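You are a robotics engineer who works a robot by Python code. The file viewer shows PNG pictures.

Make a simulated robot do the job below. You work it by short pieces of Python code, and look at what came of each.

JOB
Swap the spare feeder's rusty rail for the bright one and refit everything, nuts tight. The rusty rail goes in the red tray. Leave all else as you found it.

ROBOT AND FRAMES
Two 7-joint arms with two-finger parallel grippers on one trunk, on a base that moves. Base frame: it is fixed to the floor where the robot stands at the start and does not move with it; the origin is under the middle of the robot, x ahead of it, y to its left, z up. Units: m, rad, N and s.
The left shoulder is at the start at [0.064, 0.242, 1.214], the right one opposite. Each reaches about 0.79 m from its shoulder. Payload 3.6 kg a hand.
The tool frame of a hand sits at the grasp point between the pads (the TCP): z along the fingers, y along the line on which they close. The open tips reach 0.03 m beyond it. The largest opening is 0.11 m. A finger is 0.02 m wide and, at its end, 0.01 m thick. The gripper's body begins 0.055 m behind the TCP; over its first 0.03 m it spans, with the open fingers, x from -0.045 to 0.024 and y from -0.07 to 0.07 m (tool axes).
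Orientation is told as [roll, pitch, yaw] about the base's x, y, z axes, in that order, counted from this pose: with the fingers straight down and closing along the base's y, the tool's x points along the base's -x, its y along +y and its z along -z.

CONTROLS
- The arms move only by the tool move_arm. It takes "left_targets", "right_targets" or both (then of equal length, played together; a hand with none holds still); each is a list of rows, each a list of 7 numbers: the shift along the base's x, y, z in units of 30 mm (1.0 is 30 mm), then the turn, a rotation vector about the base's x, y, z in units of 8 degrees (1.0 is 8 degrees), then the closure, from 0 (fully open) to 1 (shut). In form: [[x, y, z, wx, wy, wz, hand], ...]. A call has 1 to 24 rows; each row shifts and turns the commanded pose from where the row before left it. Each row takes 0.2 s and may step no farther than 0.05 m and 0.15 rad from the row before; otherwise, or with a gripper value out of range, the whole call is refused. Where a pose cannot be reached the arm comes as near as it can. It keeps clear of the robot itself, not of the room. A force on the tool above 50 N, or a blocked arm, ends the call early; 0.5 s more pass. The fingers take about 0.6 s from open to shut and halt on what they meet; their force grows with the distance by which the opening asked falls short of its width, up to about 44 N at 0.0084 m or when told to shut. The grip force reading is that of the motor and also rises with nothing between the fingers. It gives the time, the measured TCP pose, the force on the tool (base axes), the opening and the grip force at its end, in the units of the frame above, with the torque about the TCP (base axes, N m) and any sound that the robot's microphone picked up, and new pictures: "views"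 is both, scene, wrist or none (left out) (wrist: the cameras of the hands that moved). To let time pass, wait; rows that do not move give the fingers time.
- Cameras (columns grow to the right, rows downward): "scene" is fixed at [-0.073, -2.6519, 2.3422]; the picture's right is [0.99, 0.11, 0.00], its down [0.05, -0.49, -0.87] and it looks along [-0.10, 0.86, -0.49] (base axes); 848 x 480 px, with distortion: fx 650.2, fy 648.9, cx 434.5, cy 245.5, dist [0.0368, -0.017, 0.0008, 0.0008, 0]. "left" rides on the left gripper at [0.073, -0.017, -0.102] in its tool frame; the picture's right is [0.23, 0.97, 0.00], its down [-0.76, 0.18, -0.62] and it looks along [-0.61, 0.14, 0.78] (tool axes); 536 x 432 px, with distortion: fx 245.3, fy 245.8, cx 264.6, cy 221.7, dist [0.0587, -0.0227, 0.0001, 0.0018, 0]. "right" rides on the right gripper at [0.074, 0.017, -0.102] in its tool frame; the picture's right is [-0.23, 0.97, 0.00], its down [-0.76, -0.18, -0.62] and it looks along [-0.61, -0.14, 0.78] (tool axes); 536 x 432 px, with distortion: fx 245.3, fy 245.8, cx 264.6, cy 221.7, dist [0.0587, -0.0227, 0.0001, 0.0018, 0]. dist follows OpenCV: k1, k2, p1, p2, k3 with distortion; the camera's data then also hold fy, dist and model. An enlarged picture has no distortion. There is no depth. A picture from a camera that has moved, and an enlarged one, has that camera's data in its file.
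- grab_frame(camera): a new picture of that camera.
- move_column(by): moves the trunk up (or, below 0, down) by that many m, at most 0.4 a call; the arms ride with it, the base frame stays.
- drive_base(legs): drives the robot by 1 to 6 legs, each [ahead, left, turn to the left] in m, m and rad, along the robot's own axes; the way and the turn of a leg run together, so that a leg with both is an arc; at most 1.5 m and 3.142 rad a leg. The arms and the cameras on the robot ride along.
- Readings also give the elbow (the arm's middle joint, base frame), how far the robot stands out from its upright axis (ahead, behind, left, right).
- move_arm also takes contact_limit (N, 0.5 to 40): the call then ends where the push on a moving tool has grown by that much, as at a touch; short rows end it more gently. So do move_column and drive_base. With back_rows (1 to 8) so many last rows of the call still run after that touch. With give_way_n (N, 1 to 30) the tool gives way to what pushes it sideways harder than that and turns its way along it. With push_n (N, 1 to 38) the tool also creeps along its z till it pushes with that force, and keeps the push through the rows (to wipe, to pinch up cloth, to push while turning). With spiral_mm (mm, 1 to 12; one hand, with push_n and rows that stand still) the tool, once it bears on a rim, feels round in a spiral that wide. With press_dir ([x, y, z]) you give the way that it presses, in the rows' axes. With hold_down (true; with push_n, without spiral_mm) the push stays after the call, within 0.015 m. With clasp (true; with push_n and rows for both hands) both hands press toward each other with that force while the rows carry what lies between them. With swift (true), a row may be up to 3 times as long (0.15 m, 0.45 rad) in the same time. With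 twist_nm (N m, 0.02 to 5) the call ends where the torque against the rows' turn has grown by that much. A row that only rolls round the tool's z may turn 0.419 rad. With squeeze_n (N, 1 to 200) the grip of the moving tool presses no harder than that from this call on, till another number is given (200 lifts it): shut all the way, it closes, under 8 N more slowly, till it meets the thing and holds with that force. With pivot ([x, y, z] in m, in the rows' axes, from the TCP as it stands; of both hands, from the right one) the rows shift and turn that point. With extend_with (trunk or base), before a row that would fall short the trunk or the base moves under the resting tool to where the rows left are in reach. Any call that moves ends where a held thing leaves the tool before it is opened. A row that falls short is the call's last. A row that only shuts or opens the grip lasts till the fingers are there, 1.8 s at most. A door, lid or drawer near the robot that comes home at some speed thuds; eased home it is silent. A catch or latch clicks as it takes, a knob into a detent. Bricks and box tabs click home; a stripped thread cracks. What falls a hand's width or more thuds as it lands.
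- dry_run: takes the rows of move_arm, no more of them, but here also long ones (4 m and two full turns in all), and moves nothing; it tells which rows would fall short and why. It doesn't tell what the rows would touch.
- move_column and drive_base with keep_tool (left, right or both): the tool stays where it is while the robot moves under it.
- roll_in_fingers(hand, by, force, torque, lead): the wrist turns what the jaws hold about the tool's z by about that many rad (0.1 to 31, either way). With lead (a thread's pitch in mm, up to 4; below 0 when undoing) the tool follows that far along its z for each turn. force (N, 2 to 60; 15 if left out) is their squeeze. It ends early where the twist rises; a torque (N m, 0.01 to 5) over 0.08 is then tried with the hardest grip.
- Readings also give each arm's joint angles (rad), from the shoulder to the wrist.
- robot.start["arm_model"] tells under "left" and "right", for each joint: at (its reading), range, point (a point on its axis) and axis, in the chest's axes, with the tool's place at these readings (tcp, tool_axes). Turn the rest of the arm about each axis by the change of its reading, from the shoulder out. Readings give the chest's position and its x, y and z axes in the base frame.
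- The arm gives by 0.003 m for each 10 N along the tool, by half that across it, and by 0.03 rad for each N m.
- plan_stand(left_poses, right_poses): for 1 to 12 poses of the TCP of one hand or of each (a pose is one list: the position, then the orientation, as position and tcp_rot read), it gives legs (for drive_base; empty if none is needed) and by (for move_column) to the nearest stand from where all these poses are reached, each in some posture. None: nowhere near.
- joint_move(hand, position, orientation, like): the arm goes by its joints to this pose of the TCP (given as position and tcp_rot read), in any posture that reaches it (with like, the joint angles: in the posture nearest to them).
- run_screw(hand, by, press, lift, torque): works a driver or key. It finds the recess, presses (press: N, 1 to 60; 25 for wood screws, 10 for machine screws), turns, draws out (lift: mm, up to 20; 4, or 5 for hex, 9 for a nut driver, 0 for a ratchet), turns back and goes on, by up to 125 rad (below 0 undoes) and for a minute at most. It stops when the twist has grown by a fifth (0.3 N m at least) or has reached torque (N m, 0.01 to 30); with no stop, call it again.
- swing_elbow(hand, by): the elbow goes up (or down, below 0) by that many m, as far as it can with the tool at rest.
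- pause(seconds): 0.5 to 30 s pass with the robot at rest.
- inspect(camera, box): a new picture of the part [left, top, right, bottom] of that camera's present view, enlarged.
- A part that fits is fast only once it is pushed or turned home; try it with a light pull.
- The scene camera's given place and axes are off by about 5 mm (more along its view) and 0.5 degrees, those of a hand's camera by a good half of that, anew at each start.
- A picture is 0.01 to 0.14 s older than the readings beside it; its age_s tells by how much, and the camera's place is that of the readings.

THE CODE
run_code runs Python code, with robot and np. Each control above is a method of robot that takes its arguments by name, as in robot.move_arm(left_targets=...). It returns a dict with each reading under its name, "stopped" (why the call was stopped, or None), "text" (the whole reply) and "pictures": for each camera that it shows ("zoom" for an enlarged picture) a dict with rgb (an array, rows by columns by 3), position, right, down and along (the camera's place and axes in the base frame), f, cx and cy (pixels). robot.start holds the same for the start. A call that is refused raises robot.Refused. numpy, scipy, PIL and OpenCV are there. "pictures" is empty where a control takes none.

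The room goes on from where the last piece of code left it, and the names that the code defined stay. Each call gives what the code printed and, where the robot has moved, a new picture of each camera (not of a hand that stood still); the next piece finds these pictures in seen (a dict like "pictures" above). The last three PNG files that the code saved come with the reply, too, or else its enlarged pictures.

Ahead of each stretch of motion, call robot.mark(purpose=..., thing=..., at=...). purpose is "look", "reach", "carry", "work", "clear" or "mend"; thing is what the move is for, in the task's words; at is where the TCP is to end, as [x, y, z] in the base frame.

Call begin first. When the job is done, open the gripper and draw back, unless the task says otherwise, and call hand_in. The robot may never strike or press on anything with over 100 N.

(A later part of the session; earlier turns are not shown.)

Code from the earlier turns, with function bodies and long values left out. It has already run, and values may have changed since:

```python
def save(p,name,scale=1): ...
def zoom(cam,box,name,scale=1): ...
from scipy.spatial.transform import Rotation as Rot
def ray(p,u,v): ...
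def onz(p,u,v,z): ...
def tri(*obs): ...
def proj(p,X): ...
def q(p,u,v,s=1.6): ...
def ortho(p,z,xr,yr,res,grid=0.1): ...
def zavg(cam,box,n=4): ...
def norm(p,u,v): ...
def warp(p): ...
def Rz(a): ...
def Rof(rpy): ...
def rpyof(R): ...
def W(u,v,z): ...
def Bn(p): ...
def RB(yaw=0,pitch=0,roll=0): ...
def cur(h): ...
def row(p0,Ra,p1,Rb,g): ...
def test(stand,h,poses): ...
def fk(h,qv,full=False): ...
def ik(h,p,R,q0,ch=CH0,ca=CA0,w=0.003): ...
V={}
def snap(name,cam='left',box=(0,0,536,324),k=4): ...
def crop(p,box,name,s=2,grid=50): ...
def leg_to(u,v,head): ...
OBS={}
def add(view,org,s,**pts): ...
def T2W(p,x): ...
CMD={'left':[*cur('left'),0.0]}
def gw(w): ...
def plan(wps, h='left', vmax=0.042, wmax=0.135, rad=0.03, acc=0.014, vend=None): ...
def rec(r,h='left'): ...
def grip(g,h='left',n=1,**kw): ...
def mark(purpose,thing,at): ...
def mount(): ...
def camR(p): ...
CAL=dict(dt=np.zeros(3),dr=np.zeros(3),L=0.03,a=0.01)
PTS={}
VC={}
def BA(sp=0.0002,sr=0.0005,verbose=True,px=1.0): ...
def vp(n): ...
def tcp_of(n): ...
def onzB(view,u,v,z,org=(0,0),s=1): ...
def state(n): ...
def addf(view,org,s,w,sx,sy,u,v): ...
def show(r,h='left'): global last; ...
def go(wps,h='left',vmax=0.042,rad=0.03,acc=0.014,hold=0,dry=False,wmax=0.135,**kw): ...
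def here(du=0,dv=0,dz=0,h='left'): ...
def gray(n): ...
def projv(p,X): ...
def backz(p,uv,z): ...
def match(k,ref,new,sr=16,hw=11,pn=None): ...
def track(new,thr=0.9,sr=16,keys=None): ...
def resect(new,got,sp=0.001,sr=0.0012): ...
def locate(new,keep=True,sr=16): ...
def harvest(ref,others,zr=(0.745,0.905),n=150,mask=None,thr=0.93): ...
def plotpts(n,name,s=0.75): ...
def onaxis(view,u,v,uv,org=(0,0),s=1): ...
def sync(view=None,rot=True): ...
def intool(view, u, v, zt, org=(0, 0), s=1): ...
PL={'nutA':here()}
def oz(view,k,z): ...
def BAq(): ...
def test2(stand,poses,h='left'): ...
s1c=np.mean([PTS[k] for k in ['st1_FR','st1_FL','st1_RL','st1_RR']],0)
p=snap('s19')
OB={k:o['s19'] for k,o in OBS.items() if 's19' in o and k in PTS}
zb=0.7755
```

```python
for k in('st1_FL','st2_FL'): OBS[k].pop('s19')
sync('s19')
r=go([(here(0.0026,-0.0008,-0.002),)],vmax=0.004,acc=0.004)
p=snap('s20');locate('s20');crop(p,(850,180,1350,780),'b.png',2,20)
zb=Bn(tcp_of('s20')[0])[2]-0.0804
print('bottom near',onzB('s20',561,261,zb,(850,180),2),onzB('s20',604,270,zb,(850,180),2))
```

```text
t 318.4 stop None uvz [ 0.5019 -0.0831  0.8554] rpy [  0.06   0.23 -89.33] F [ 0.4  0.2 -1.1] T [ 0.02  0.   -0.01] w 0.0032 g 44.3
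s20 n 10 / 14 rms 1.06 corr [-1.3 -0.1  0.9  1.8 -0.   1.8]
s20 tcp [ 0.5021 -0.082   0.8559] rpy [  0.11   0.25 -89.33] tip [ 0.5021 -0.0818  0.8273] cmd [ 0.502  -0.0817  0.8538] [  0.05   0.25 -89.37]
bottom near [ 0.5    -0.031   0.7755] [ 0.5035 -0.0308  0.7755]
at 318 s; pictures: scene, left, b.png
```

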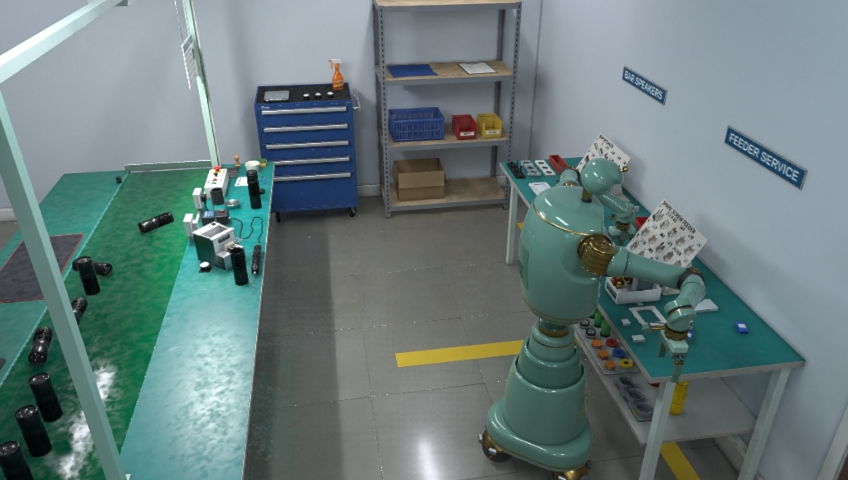

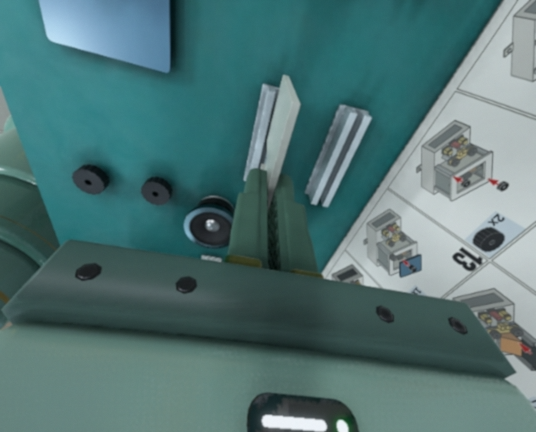

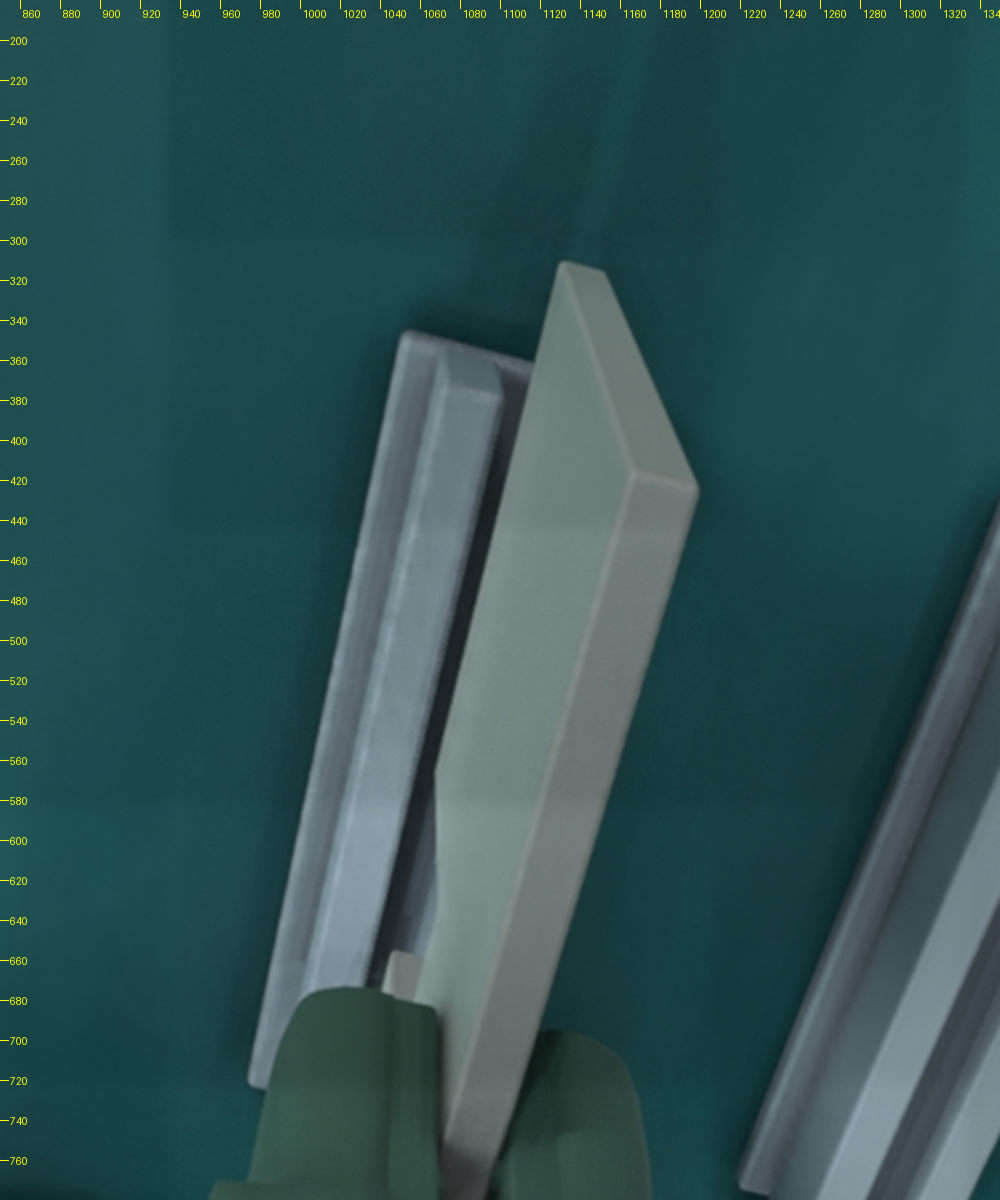

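```python
r=go([(here(-0.0002,0,-0.026),)],contact_limit=3,vmax=0.004,acc=0.004)
p=snap('wall_touch');locate('wall_touch');crop(p,(850,180,1350,780),'b.png',1.6,20)
```

```text
t 319.6 stop stopped in row 4 (left hand): the force on the tool changed by as much as was asked; the commanded pose now lies on the row's line, as far along as the tool got uvz [ 0.5034 -0.0832  0.8505] rpy [ -0.06   0.23 -89.44] F [-0.3 -0.2 -0.2] T [-0.   -0.01  0.  ] w 0.0032 g 43.9
    stopped in row 4 (left hand): the force on the tool changed by as much as was asked; the commanded pose now lies on the row's line, as far along as the tool got
wall_touch n 8 / 10 rms 1.06 corr [-1.5 -0.1  0.6  0.4 -0.2  1.2]
wall_touch tcp [ 0.5032 -0.0825  0.8499] rpy [  0.04   0.15 -89.39] tip [ 0.5032 -0.0825  0.8213] cmd [ 0.5019 -0.0817  0.8505] [  0.05   0.25 -89.37]
at 320 s; pictures: scene, left, b.png
```

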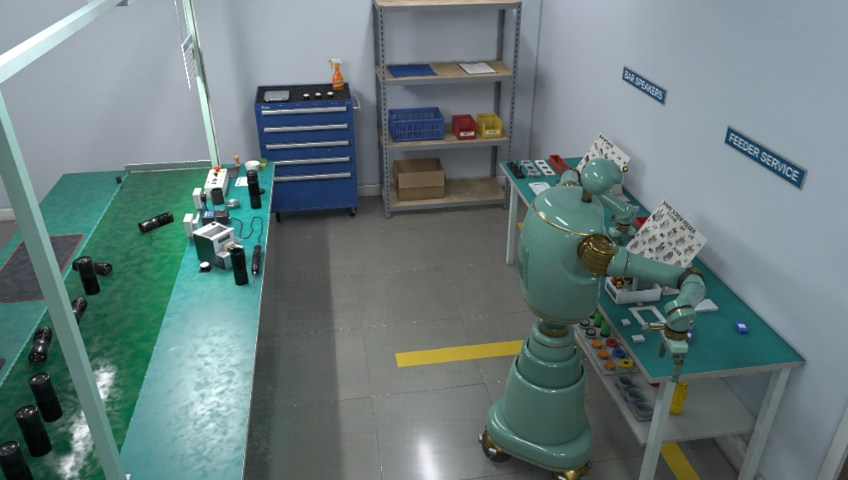

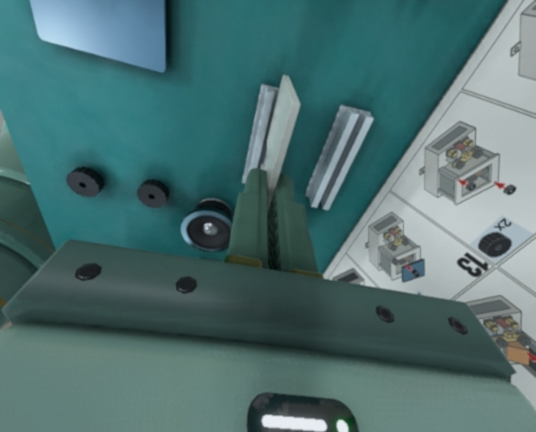

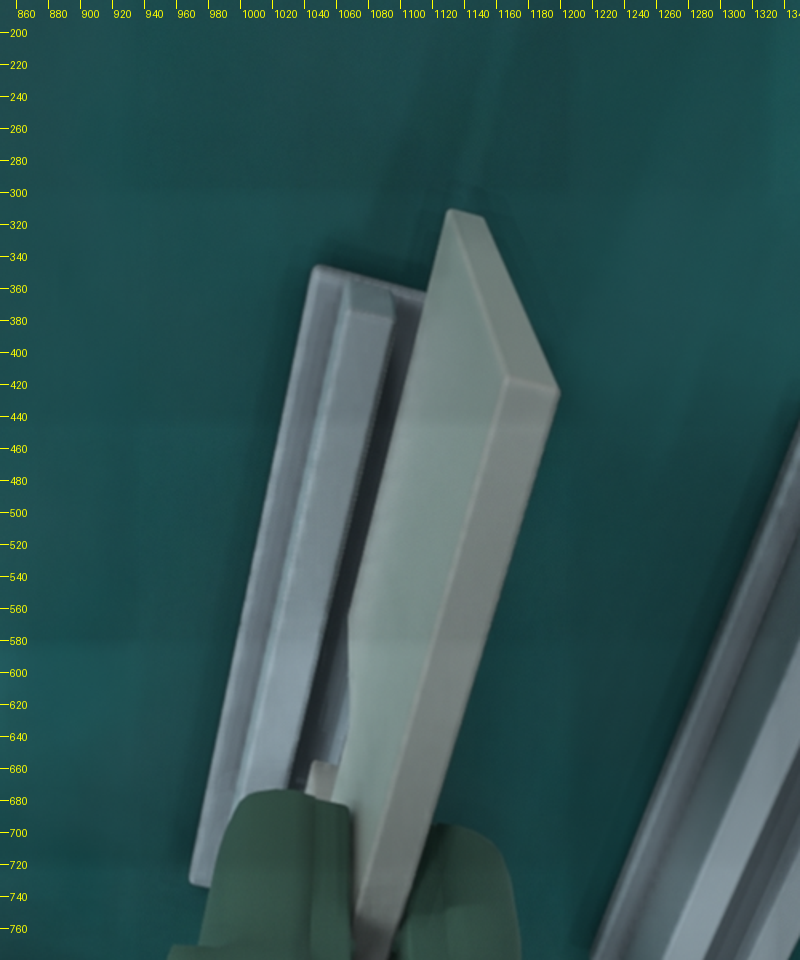

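```python
mark('mend','front wall',(0.502,-0.082,0.835))
r=go([(here(-0.0013,0,0.0005),)],vmax=0.004,acc=0.004,hold=1)
r=go([(here(0,0,-0.022),)],contact_limit=3,vmax=0.004,acc=0.004)
p=snap('wall_touch');locate('wall_touch');crop(p,(850,180,1350,780),'b.png',1.6,20)
```

```text
t 320.1 stop None uvz [ 0.5033 -0.0832  0.8505] rpy [ -0.06   0.23 -89.44] F [-0.8  0.1 -1. ] T [-0.03  0.05 -0.03] w 0.0032 g 43.9
t 321.0 stop stopped in row 2 (left hand): the force on the tool changed by as much as was asked; the commanded pose now lies on the row's line, as far along as the tool got uvz [ 0.5028 -0.0821  0.848 ] rpy [ -0.06   0.23 -89.44] F [-1.2  0.5  0.4] T [-0.04  0.07 -0.02] w 0.0032 g 44.2
    stopped in row 2 (left hand): the force on the tool changed by as much as was asked; the commanded pose now lies on the row's line, as far along as the tool got
wall_touch n 1 / 4 rms 0.71 corr [-1.9 -0.2 -0.1  0.8  0.1 -0.6]
wall_touch tcp [ 0.5022 -0.0824  0.8499] rpy [ -0.01   0.17 -89.54] tip [ 0.5022 -0.0824  0.8213] cmd [ 0.5006 -0.0817  0.848 ] [  0.05   0.25 -89.37]
at 321 s; pictures: scene, b.png
```

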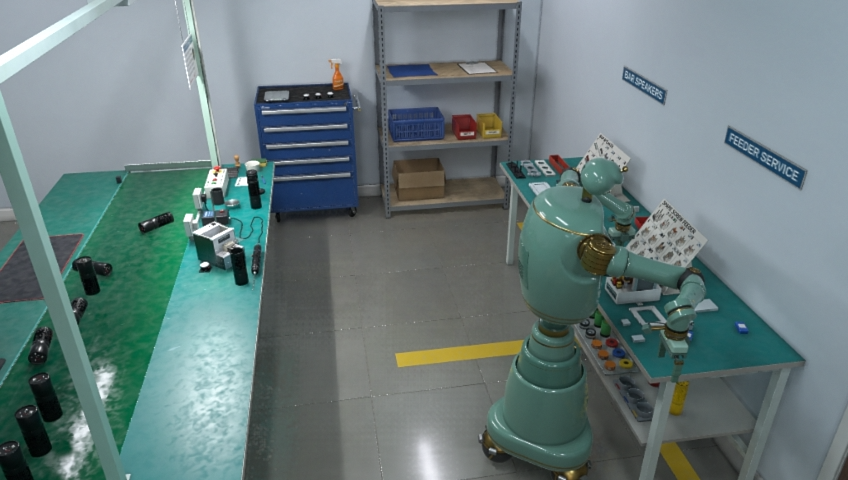

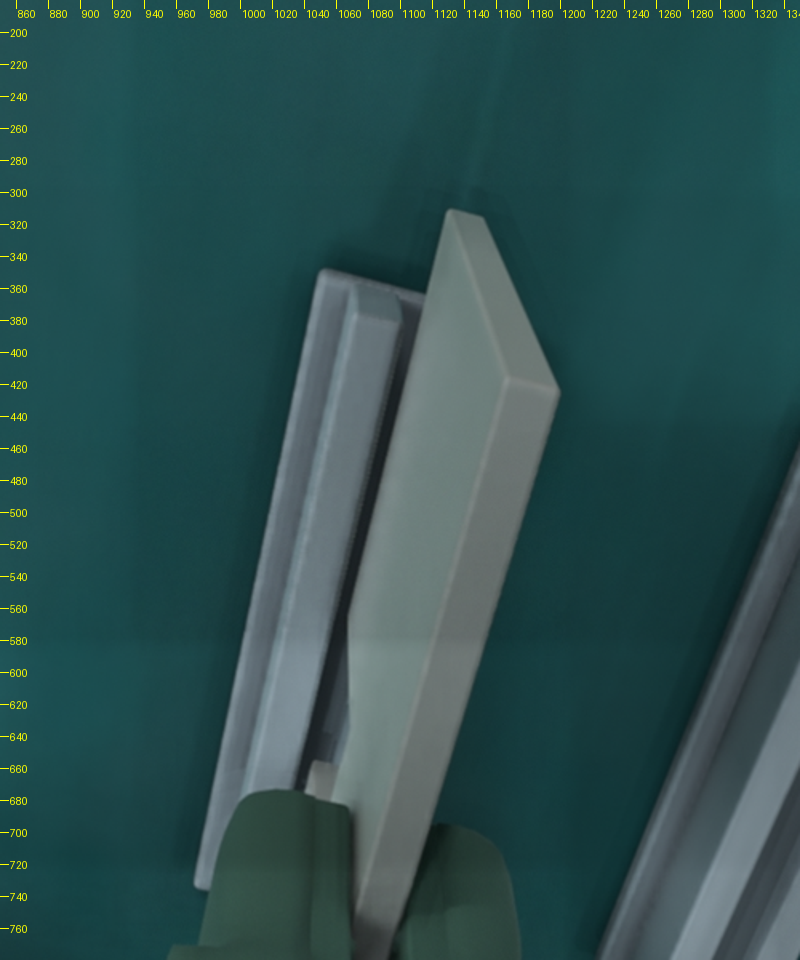

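```python
_snap=snap
def snap(name,**k):
    for o_ in OBS.values(): o_.pop(name,None)
    VC.pop(name,None);return _snap(name,**k)
for o_ in OBS.values(): o_.pop('wall_touch',None)
VC.pop('wall_touch');locate('wall_touch')
zb=Bn(tcp_of('wall_touch')[0])[2]-0.0804;o=(850,180)
print(zb,'bottom near',onzB('wall_touch',449,209,zb,o,1.6),onzB('wall_touch',483,217,zb,o,1.6),'far',onzB('wall_touch',313,760,zb,o,1.6))
print('front wall top',onzB('wall_touch',356,316,0.77,o,1.6),onzB('wall_touch',401,322,0.77,o,1.6),onzB('wall_touch',297,785,0.77,o,1.6))
z=zoom('left',[245,65,335,175],'a.png',2.4)
```

```text
wall_touch n 8 / 12 rms 1.08 corr [-1.7 -0.1 -0.9  0.5 -0.   1.4]
wall_touch tcp [ 0.5025 -0.0824  0.8491] rpy [ -0.01   0.16 -89.42] tip [ 0.5025 -0.0824  0.8205] cmd [ 0.5006 -0.0817  0.848 ] [  0.05   0.25 -89.37]
0.7687055894811501 bottom near [ 0.5004 -0.0316  0.7687] [ 0.504  -0.0315  0.7687] far [ 0.5009 -0.0929  0.7687]
front wall top [ 0.4937 -0.043   0.77  ] [ 0.4984 -0.0425  0.77  ] [ 0.4996 -0.096   0.77  ]
at 321 s; pictures: a.png
```

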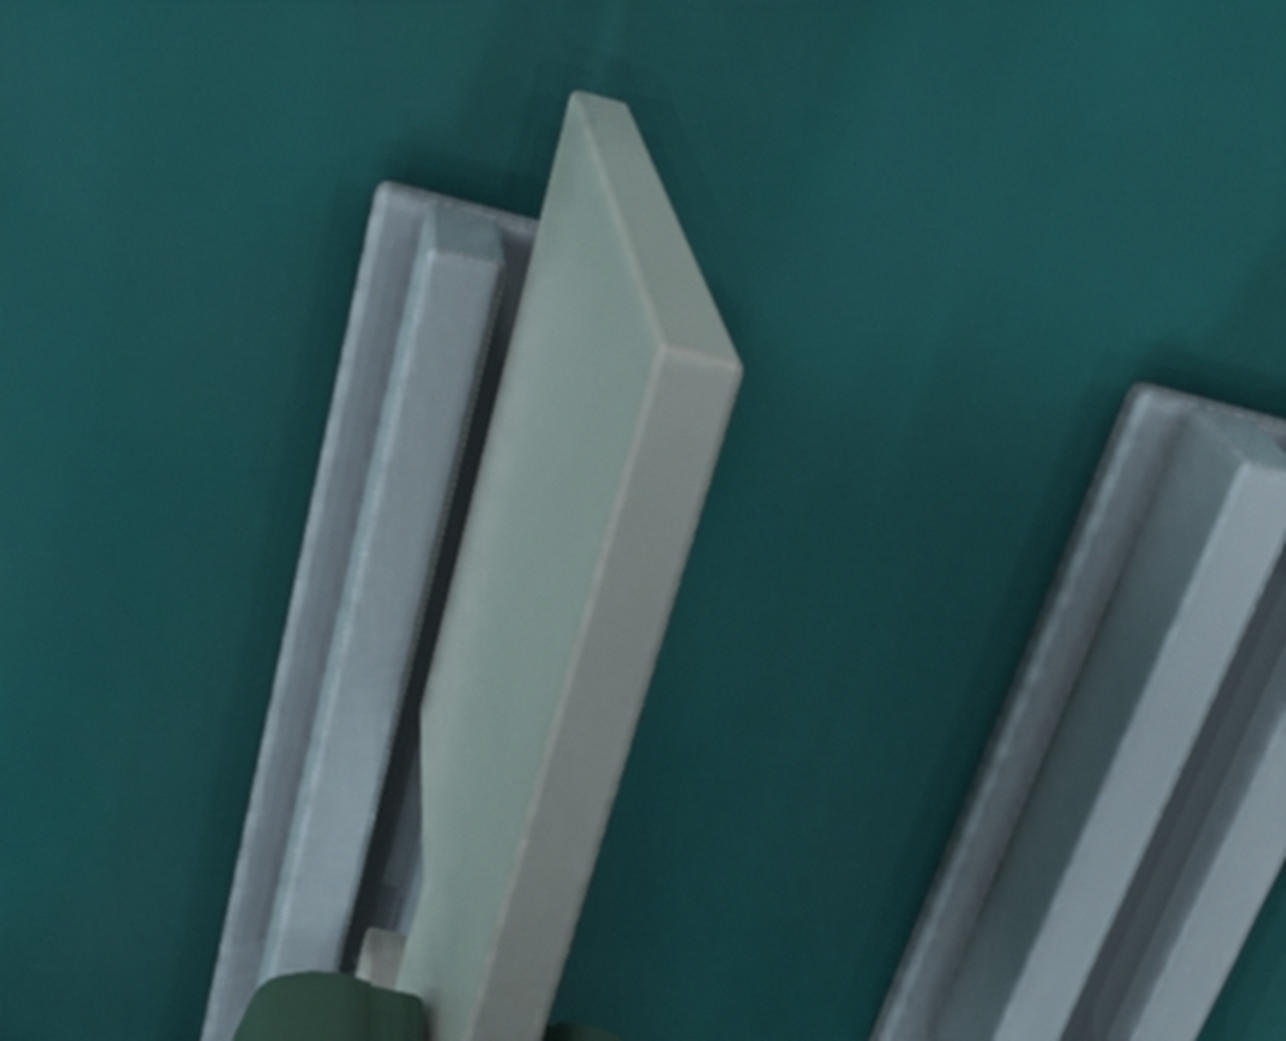

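```python
r=go([(here(-0.001,0,0.0),),(here(-0.001,0,-0.02),)],contact_limit=6,vmax=0.003,acc=0.001,rad=0.0003)
p=snap('wall_touch');locate('wall_touch');crop(p,(850,180,1350,780),'b.png',1.6,20)
```

```text
t 323.4 stop stopped in row 9 (left hand): the force on the tool changed by as much as was asked; the commanded pose now lies on the row's line, as far along as the tool got uvz [ 0.502  -0.0817  0.8347] rpy [  0.17   0.23 -89.33] F [ 0.3 -0.6  1.2] T [ 0.01 -0.03 -0.03] w 0.0032 g 44.1
    stopped in row 9 (left hand): the force on the tool changed by as much as was asked; the commanded pose now lies on the row's line, as far along as the tool got
wall_touch n 8 / 9 rms 1.12 corr [-1.8 -0.  -0.8  0.5 -0.1  2.2]
wall_touch tcp [ 0.5017 -0.0826  0.8348] rpy [  0.15   0.17 -89.38] tip [ 0.5018 -0.0825  0.8062] cmd [ 0.4996 -0.0817  0.8347] [  0.05   0.25 -89.37]
at 323 s; pictures: scene, left, b.png
```

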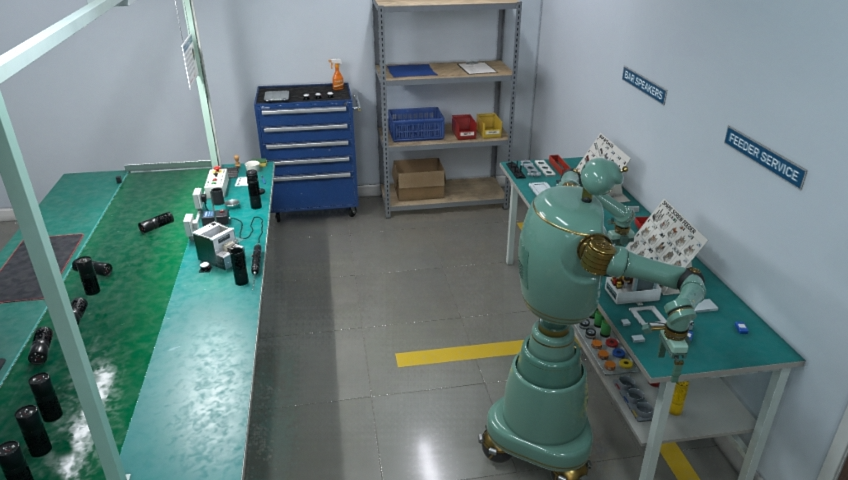

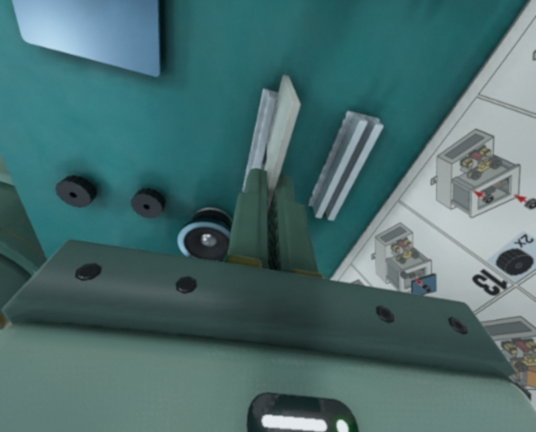

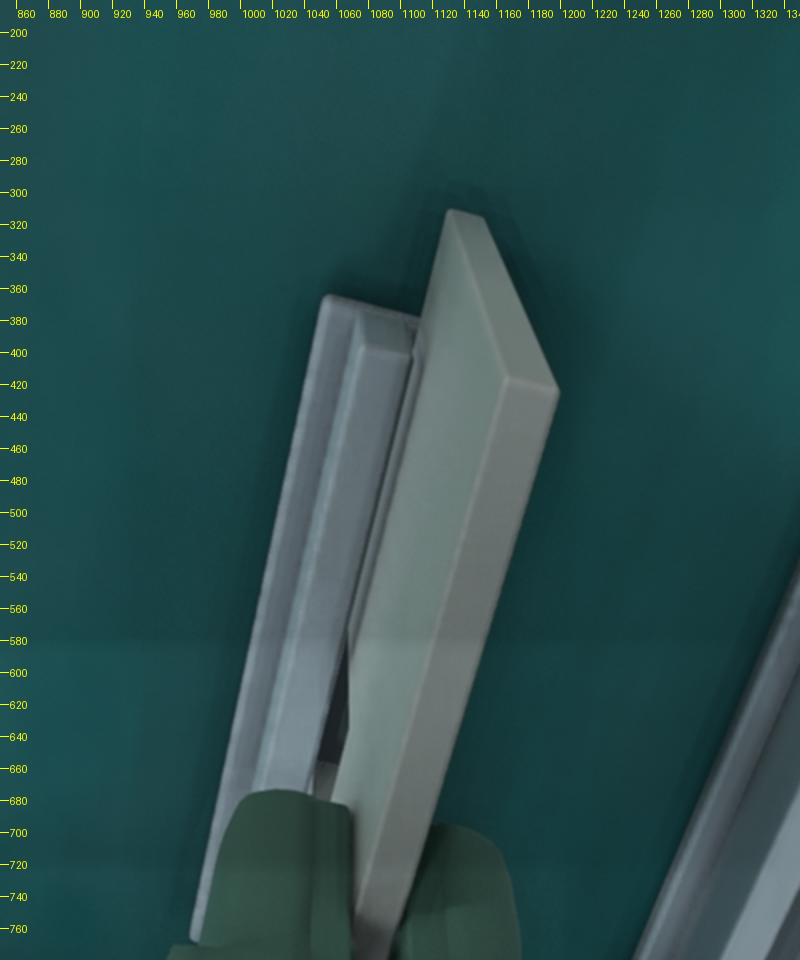

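```python
def intoolx(view,u,v,xt,org=(0,0),s=1):
    p=V[view];mt,mR=mount();c=np.array([(org[0]+(u+.5)/s-.5-p['cx'])/p['f'],(org[1]+(v+.5)/s-.5-p['cy'])/p['f'],1])
    d=mR@Rot.from_rotvec(CAL['dr']).as_matrix()@c;o=mt+mR@CAL['dt'];return o+d*(xt-o[0])/d[0]
for uv in [(720,372),(660,356),(545,362),(500,410),(462,594),(375,595),(325,720),(308,815),(250,940),(166,1190)]:
    t_=intoolx('s14',*uv,0.0098,(700,520),2.6);print('thick',round(-t_[1]-0.0149,4),'above tip',round(CAL['L']-t_[2],4))
CMD['left'][0]=W(0.5019,-0.0826,0.8347)
mark('clear','front wall',(0.502,-0.082,0.9))
r=grip(gw(0.022));PL['wall']=here()
p=snap('wall_down');locate('wall_down');crop(p,(850,180,1350,780),'b.png',1.6,20)
mark('reach','right front nut',(0.4215,-0.3465,0.887))
r=go([(here(dz=0.09),),((0.45,-0.22,0.96),RB(-92),gw(0.034)),((0.4215,-0.3465,0.955),RB(-95)),((0.4215,-0.3465,0.93),)],hold=0)
p=snap('s21');locate('s21');save(p,'a.png',0.75)
```

```text
thick 0.0007 above tip -0.0001
thick 0.0041 above tip -0.0005
thick 0.01 above tip 0.0031
thick 0.0116 above tip 0.0095
thick 0.0108 above tip 0.0276
thick 0.0145 above tip 0.0292
thick 0.0148 above tip 0.0395
thick 0.0142 above tip 0.0462
thick 0.0148 above tip 0.0545
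thick 0.0147 above tip 0.0679
t 323.9 stop None uvz [ 0.5002 -0.0824  0.8338] rpy [  0.06   0.23 -89.33] F [-0.  -0.8  0.4] T [ 0.   -0.03 -0.03] w 0.0221 g 0.1
wall_down n 7 / 8 rms 1.2 corr [-1.5 -0.   1.1  0.2 -0.4  1.5]
wall_down tcp [ 0.501  -0.0824  0.8343] rpy [  0.08   0.19 -89.35] tip [ 0.501  -0.0823  0.8057] cmd [ 0.5019 -0.0826  0.8347] [  0.05   0.25 -89.37]
t 327.0 stop None uvz [ 0.4218 -0.3451  0.9309] rpy [  0.06  -0.17 -95.17] F [-0.1  0.2 -0.8] T [ 0.01 -0.01  0.02] w 0.0338 g 0.1
s21 n 18 / 23 rms 1.14 corr [-0.2  0.4  0.3 -1.8  2.8 -1.1]
s21 tcp [ 0.4209 -0.3456  0.9312] rpy [  0.03  -0.19 -95.27] tip [ 0.4209 -0.3457  0.9026] cmd [ 0.4215 -0.3465  0.93  ] [  0.   0. -95.]
at 327 s; pictures: scene, left, b.png, a.png
```

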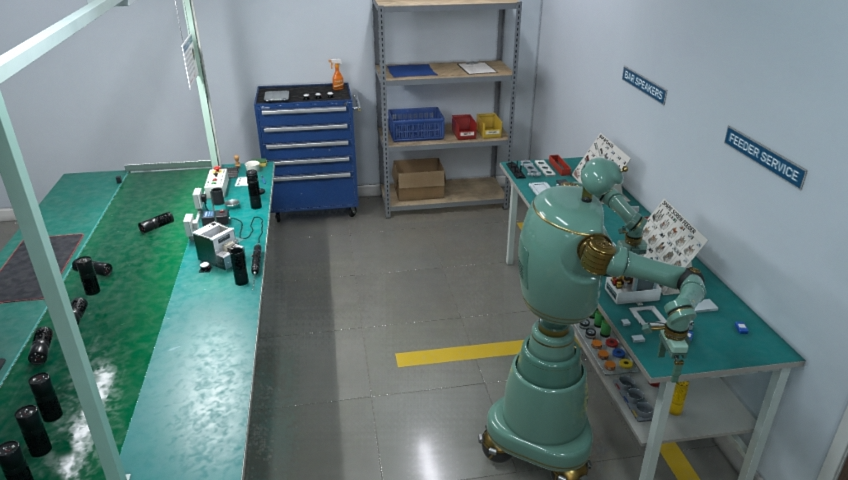

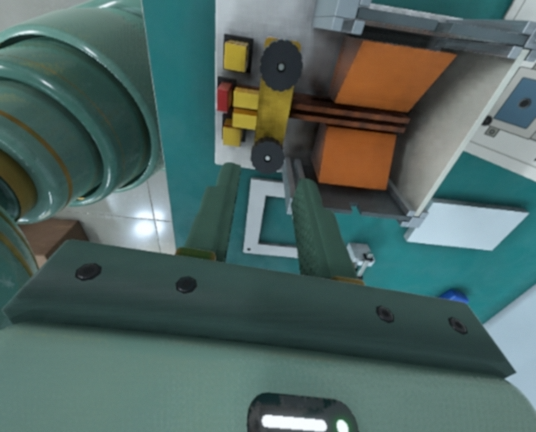

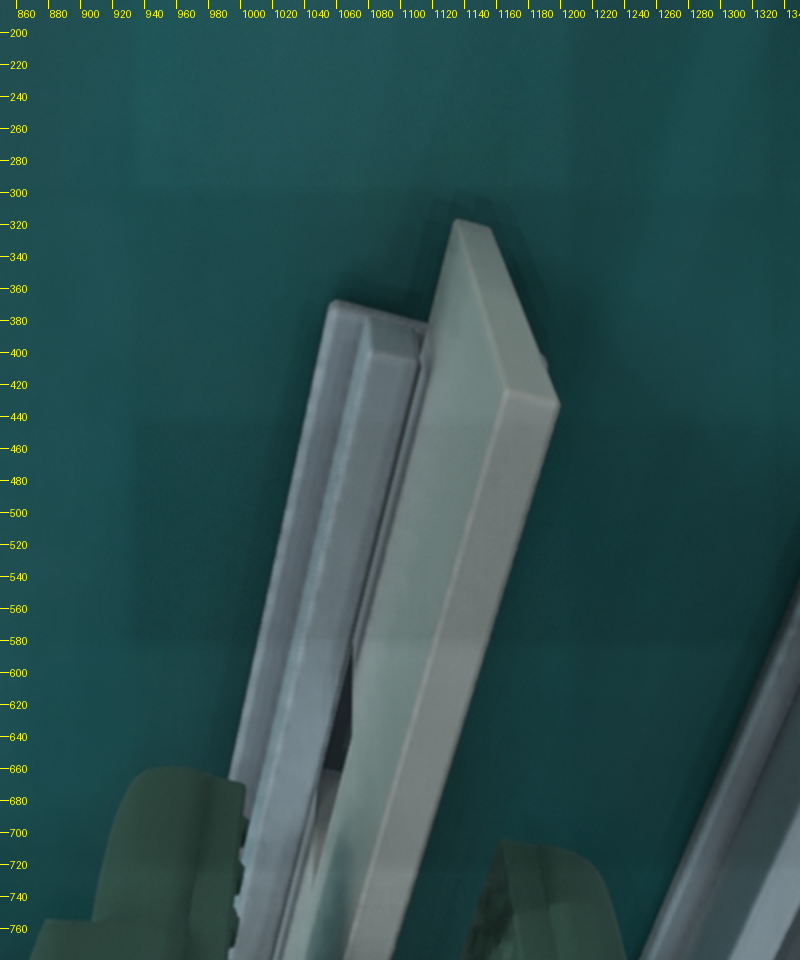

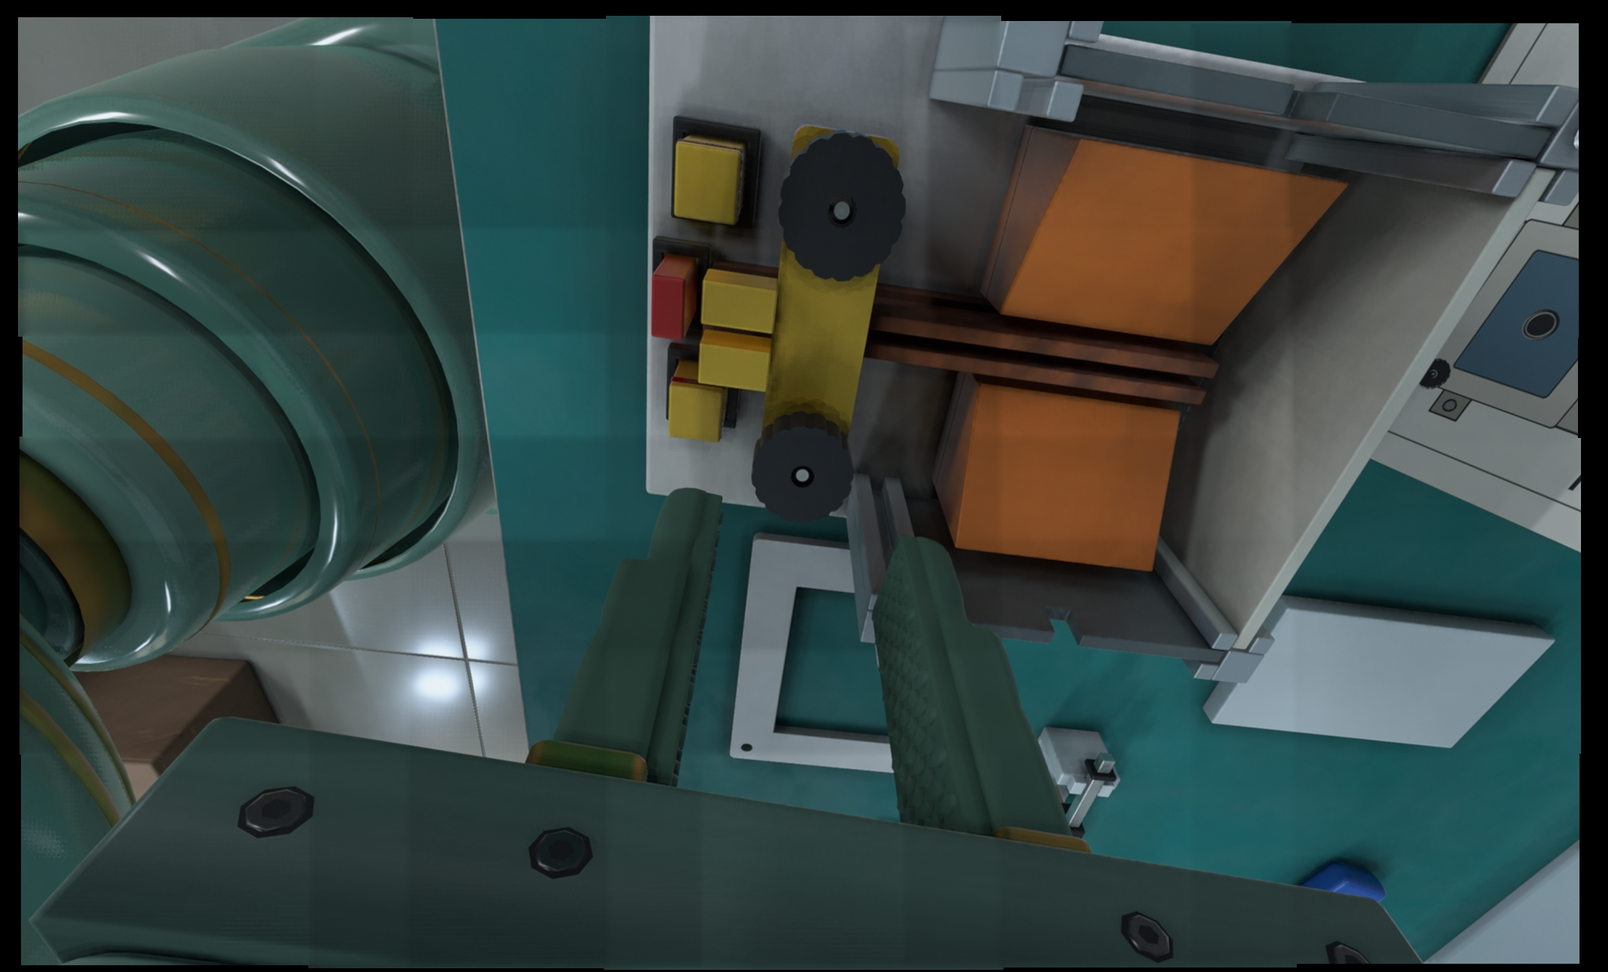

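```python
print([ (k,PTS[k]) for k in ('tabL_FL','tabL_RL','tabR_FL','tabR_RL','tabR_FR')])
r=go([((0.4215,-0.3465,0.8875),RB(-97),gw(0.033))],vmax=0.012,acc=0.004,hold=3)
p=snap('s22');locate('s22');crop(p,(700,200,1500,950),'a.png',1.7)
```

```text
[('tabL_FL', array([ 0.3944, -0.3079,  0.856 ])), ('tabL_RL', array([ 0.4102, -0.3074,  0.8561])), ('tabR_FL', array([ 0.3946, -0.3209,  0.8563])), ('tabR_RL', array([ 0.4106, -0.3205,  0.8565])), ('tabR_FR', array([ 0.3946, -0.3294,  0.8565]))]
t 328.9 stop None uvz [ 0.4214 -0.3464  0.8867] rpy [ -0.06  -0.06 -97.17] F [-0.2 -0.4  0.2] T [-0.    0.02  0.01] w 0.0338 g 0.1
s22 n 7 / 12 rms 1.29 corr [-0.1 -0.  -0.1 -2.5 -0.1  0.3]
s22 tcp [ 0.4219 -0.3463  0.8874] rpy [ -0.17  -0.2  -97.17] tip [ 0.4218 -0.3464  0.8588] cmd [ 0.4215 -0.3465  0.8875] [  0.   0. -97.]
at 329 s; pictures: scene, left, a.png
```

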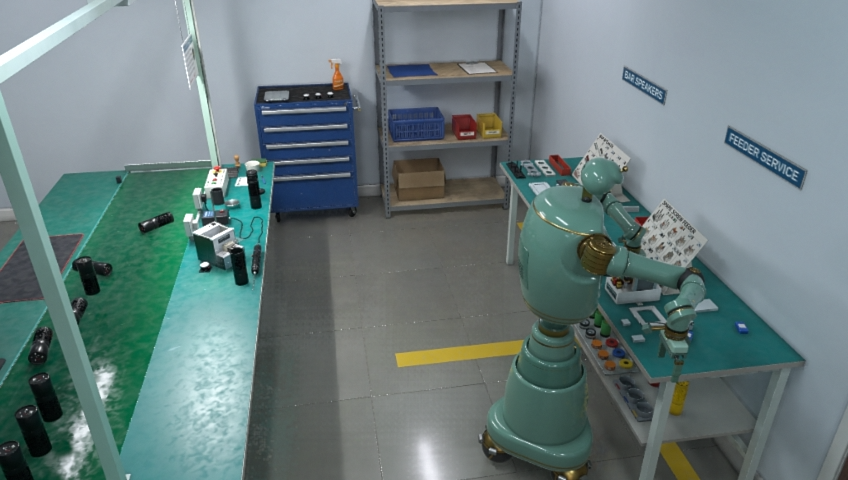

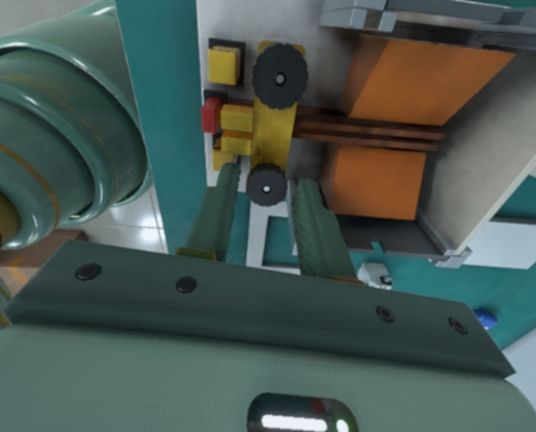

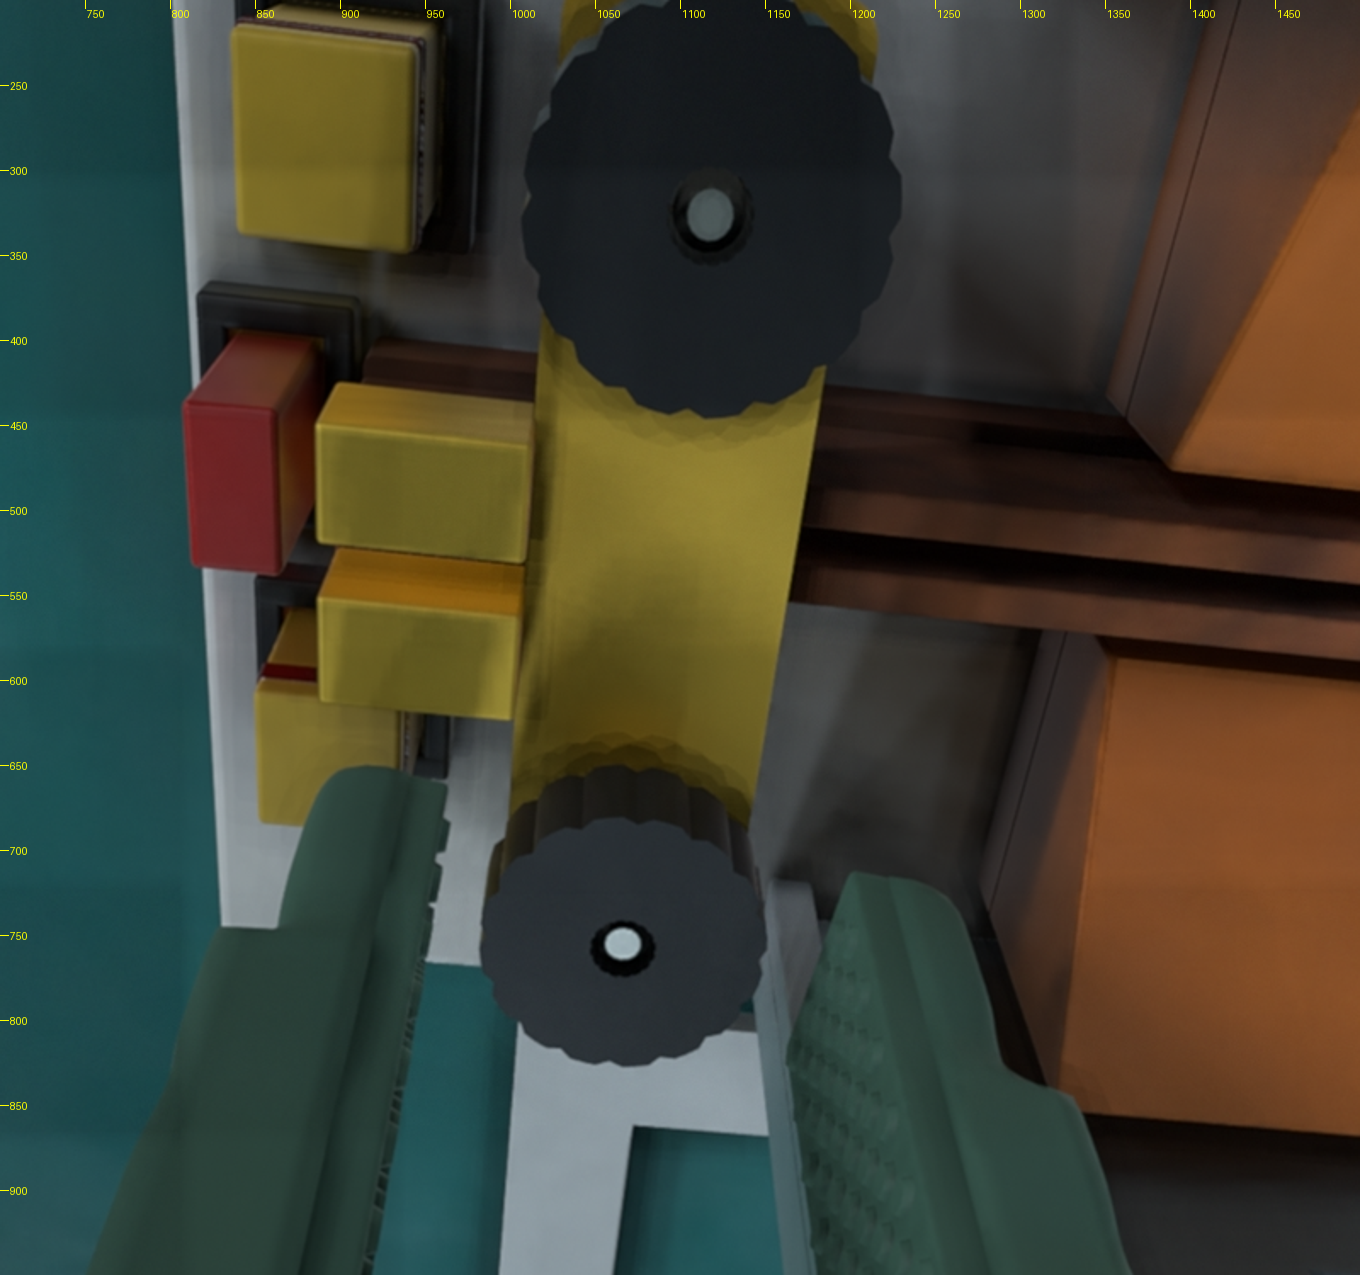

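```python
add('s22',(700,200),1.7,studR=(623,943),studL=(710,214),tabL_FL=(317,423),tabL_FR=(318,543),tabR_FL=(319,598),tabR_FR=(321,701),tabL_RL=(531,445),tabR_RL=(518,614),red_FL=(183,402),red_FR=(191,566),yL_FL=(232,27),yL_FR=(238,234),wL1=(1170,469),pFR3x=(0,0))
del OBS['pFR3x']
BAq();state('s22');print('nut top',onaxis('s22',622,948,PTS['studR'][:2],(700,200),1.7),PTS['studR'],PTS['studL'])
WC,WO=0.021,0.033
def rollrows(deg,g):
    n=int(np.ceil(abs(deg)/23.5+0.6));w=np.ones(n);w[0]=0.75;w[-1]=0.65;w=w/w.sum()*deg
    ax=-CMD['left'][1][:,2]
    return [[0,0,0,*map(float,ax*d/8),g] for d in w]
def run(rows,**kw):
    r=robot.move_arm(left_targets=rows,views='wrist',**kw);rec_=show(r);rec(r)
    if r['stopped']: sync();CMD['left'][2]=rows[-1][6];return r
    for x in rows:
        CMD['left'][0]=CMD['left'][0]+np.array(x[:3])*0.03;CMD['left'][1]=Rot.from_rotvec(np.array(x[3:6])*np.radians(8)).as_matrix()@CMD['left'][1]
    CMD['left'][2]=rows[-1][6];return r
def Z(g,dz=0): return [[0,0,dz/0.03,0,0,0,g]]
mark('work','right front nut',(0.4215,-0.3465,0.887))
r=run(Z(gw(WO),-0.0007)+Z(gw(0.019))+Z(gw(0.019)),squeeze_n=200)
r=run(rollrows(3,gw(0.019))+Z(gw(0.019)))
r=run(rollrows(104,gw(0.019))+Z(gw(0.019)))
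p=snap('s23');locate('s23');crop(p,(700,300,1700,950),'a.png',1.6)
```

```text
rms px 0.54 cost 335.8 finger res [-0.9  0.9 -0.8  1.8  1.9  0.3  1.  -0.7 -1.1 -0.   0.9 -0.5  0.8 -3.1
dt(tool) mm [ 0.17 -0.94  1.47] sd [0.12 0.96 1.21] dr mrad [ 0.8 -3.3 -3.4] [0.5 0.7 0.8] L,a,dw [0.0284 0.0097 0.0006] [0.0015 0.0001 0.0001]
s22 tcp [ 0.4222 -0.3466  0.8868] rpy [ -0.09  -0.08 -97.15] tip [ 0.4222 -0.3466  0.8583] cmd [ 0.4215 -0.3465  0.8875] [  0.   0. -97.]
nut top [ 0.4217 -0.3465  0.8625] [ 0.4217 -0.3465  0.8618] [ 0.4213 -0.2905  0.8616]
t 329.8 stop None uvz [ 0.4209 -0.3462  0.8866] rpy [  0.06  -0.17 -97.17] F [-0.9  0.5  0.8] T [0.03 0.14 0.  ] w 0.0237 g 21.5
t 330.3 stop None uvz [ 0.4209 -0.3462  0.8866] rpy [  0.     0.   -94.31] F [-2.  -0.3  1. ] T [ 0.07  0.02 -0.09] w 0.0237 g 22.1
t 331.9 stop None uvz [ 0.4212 -0.3459  0.8868] rpy [ 0.17 -0.11  9.8 ] F [2.2 0.4 1.1] T [ 0.01 -0.04 -0.05] w 0.0237 g 21.6
s23 n 22 / 27 rms 0.83 corr [ 0.3  1.2 -0.2 -0.6 -0.4 -2.2]
s23 tcp [ 0.4218 -0.3465  0.8866] rpy [ 0.01 -0.08  9.77] tip [ 0.4219 -0.3465  0.8582] cmd [ 0.4215 -0.3465  0.8868] [ 0.  0. 10.]
at 332 s; pictures: scene, left, a.png
```

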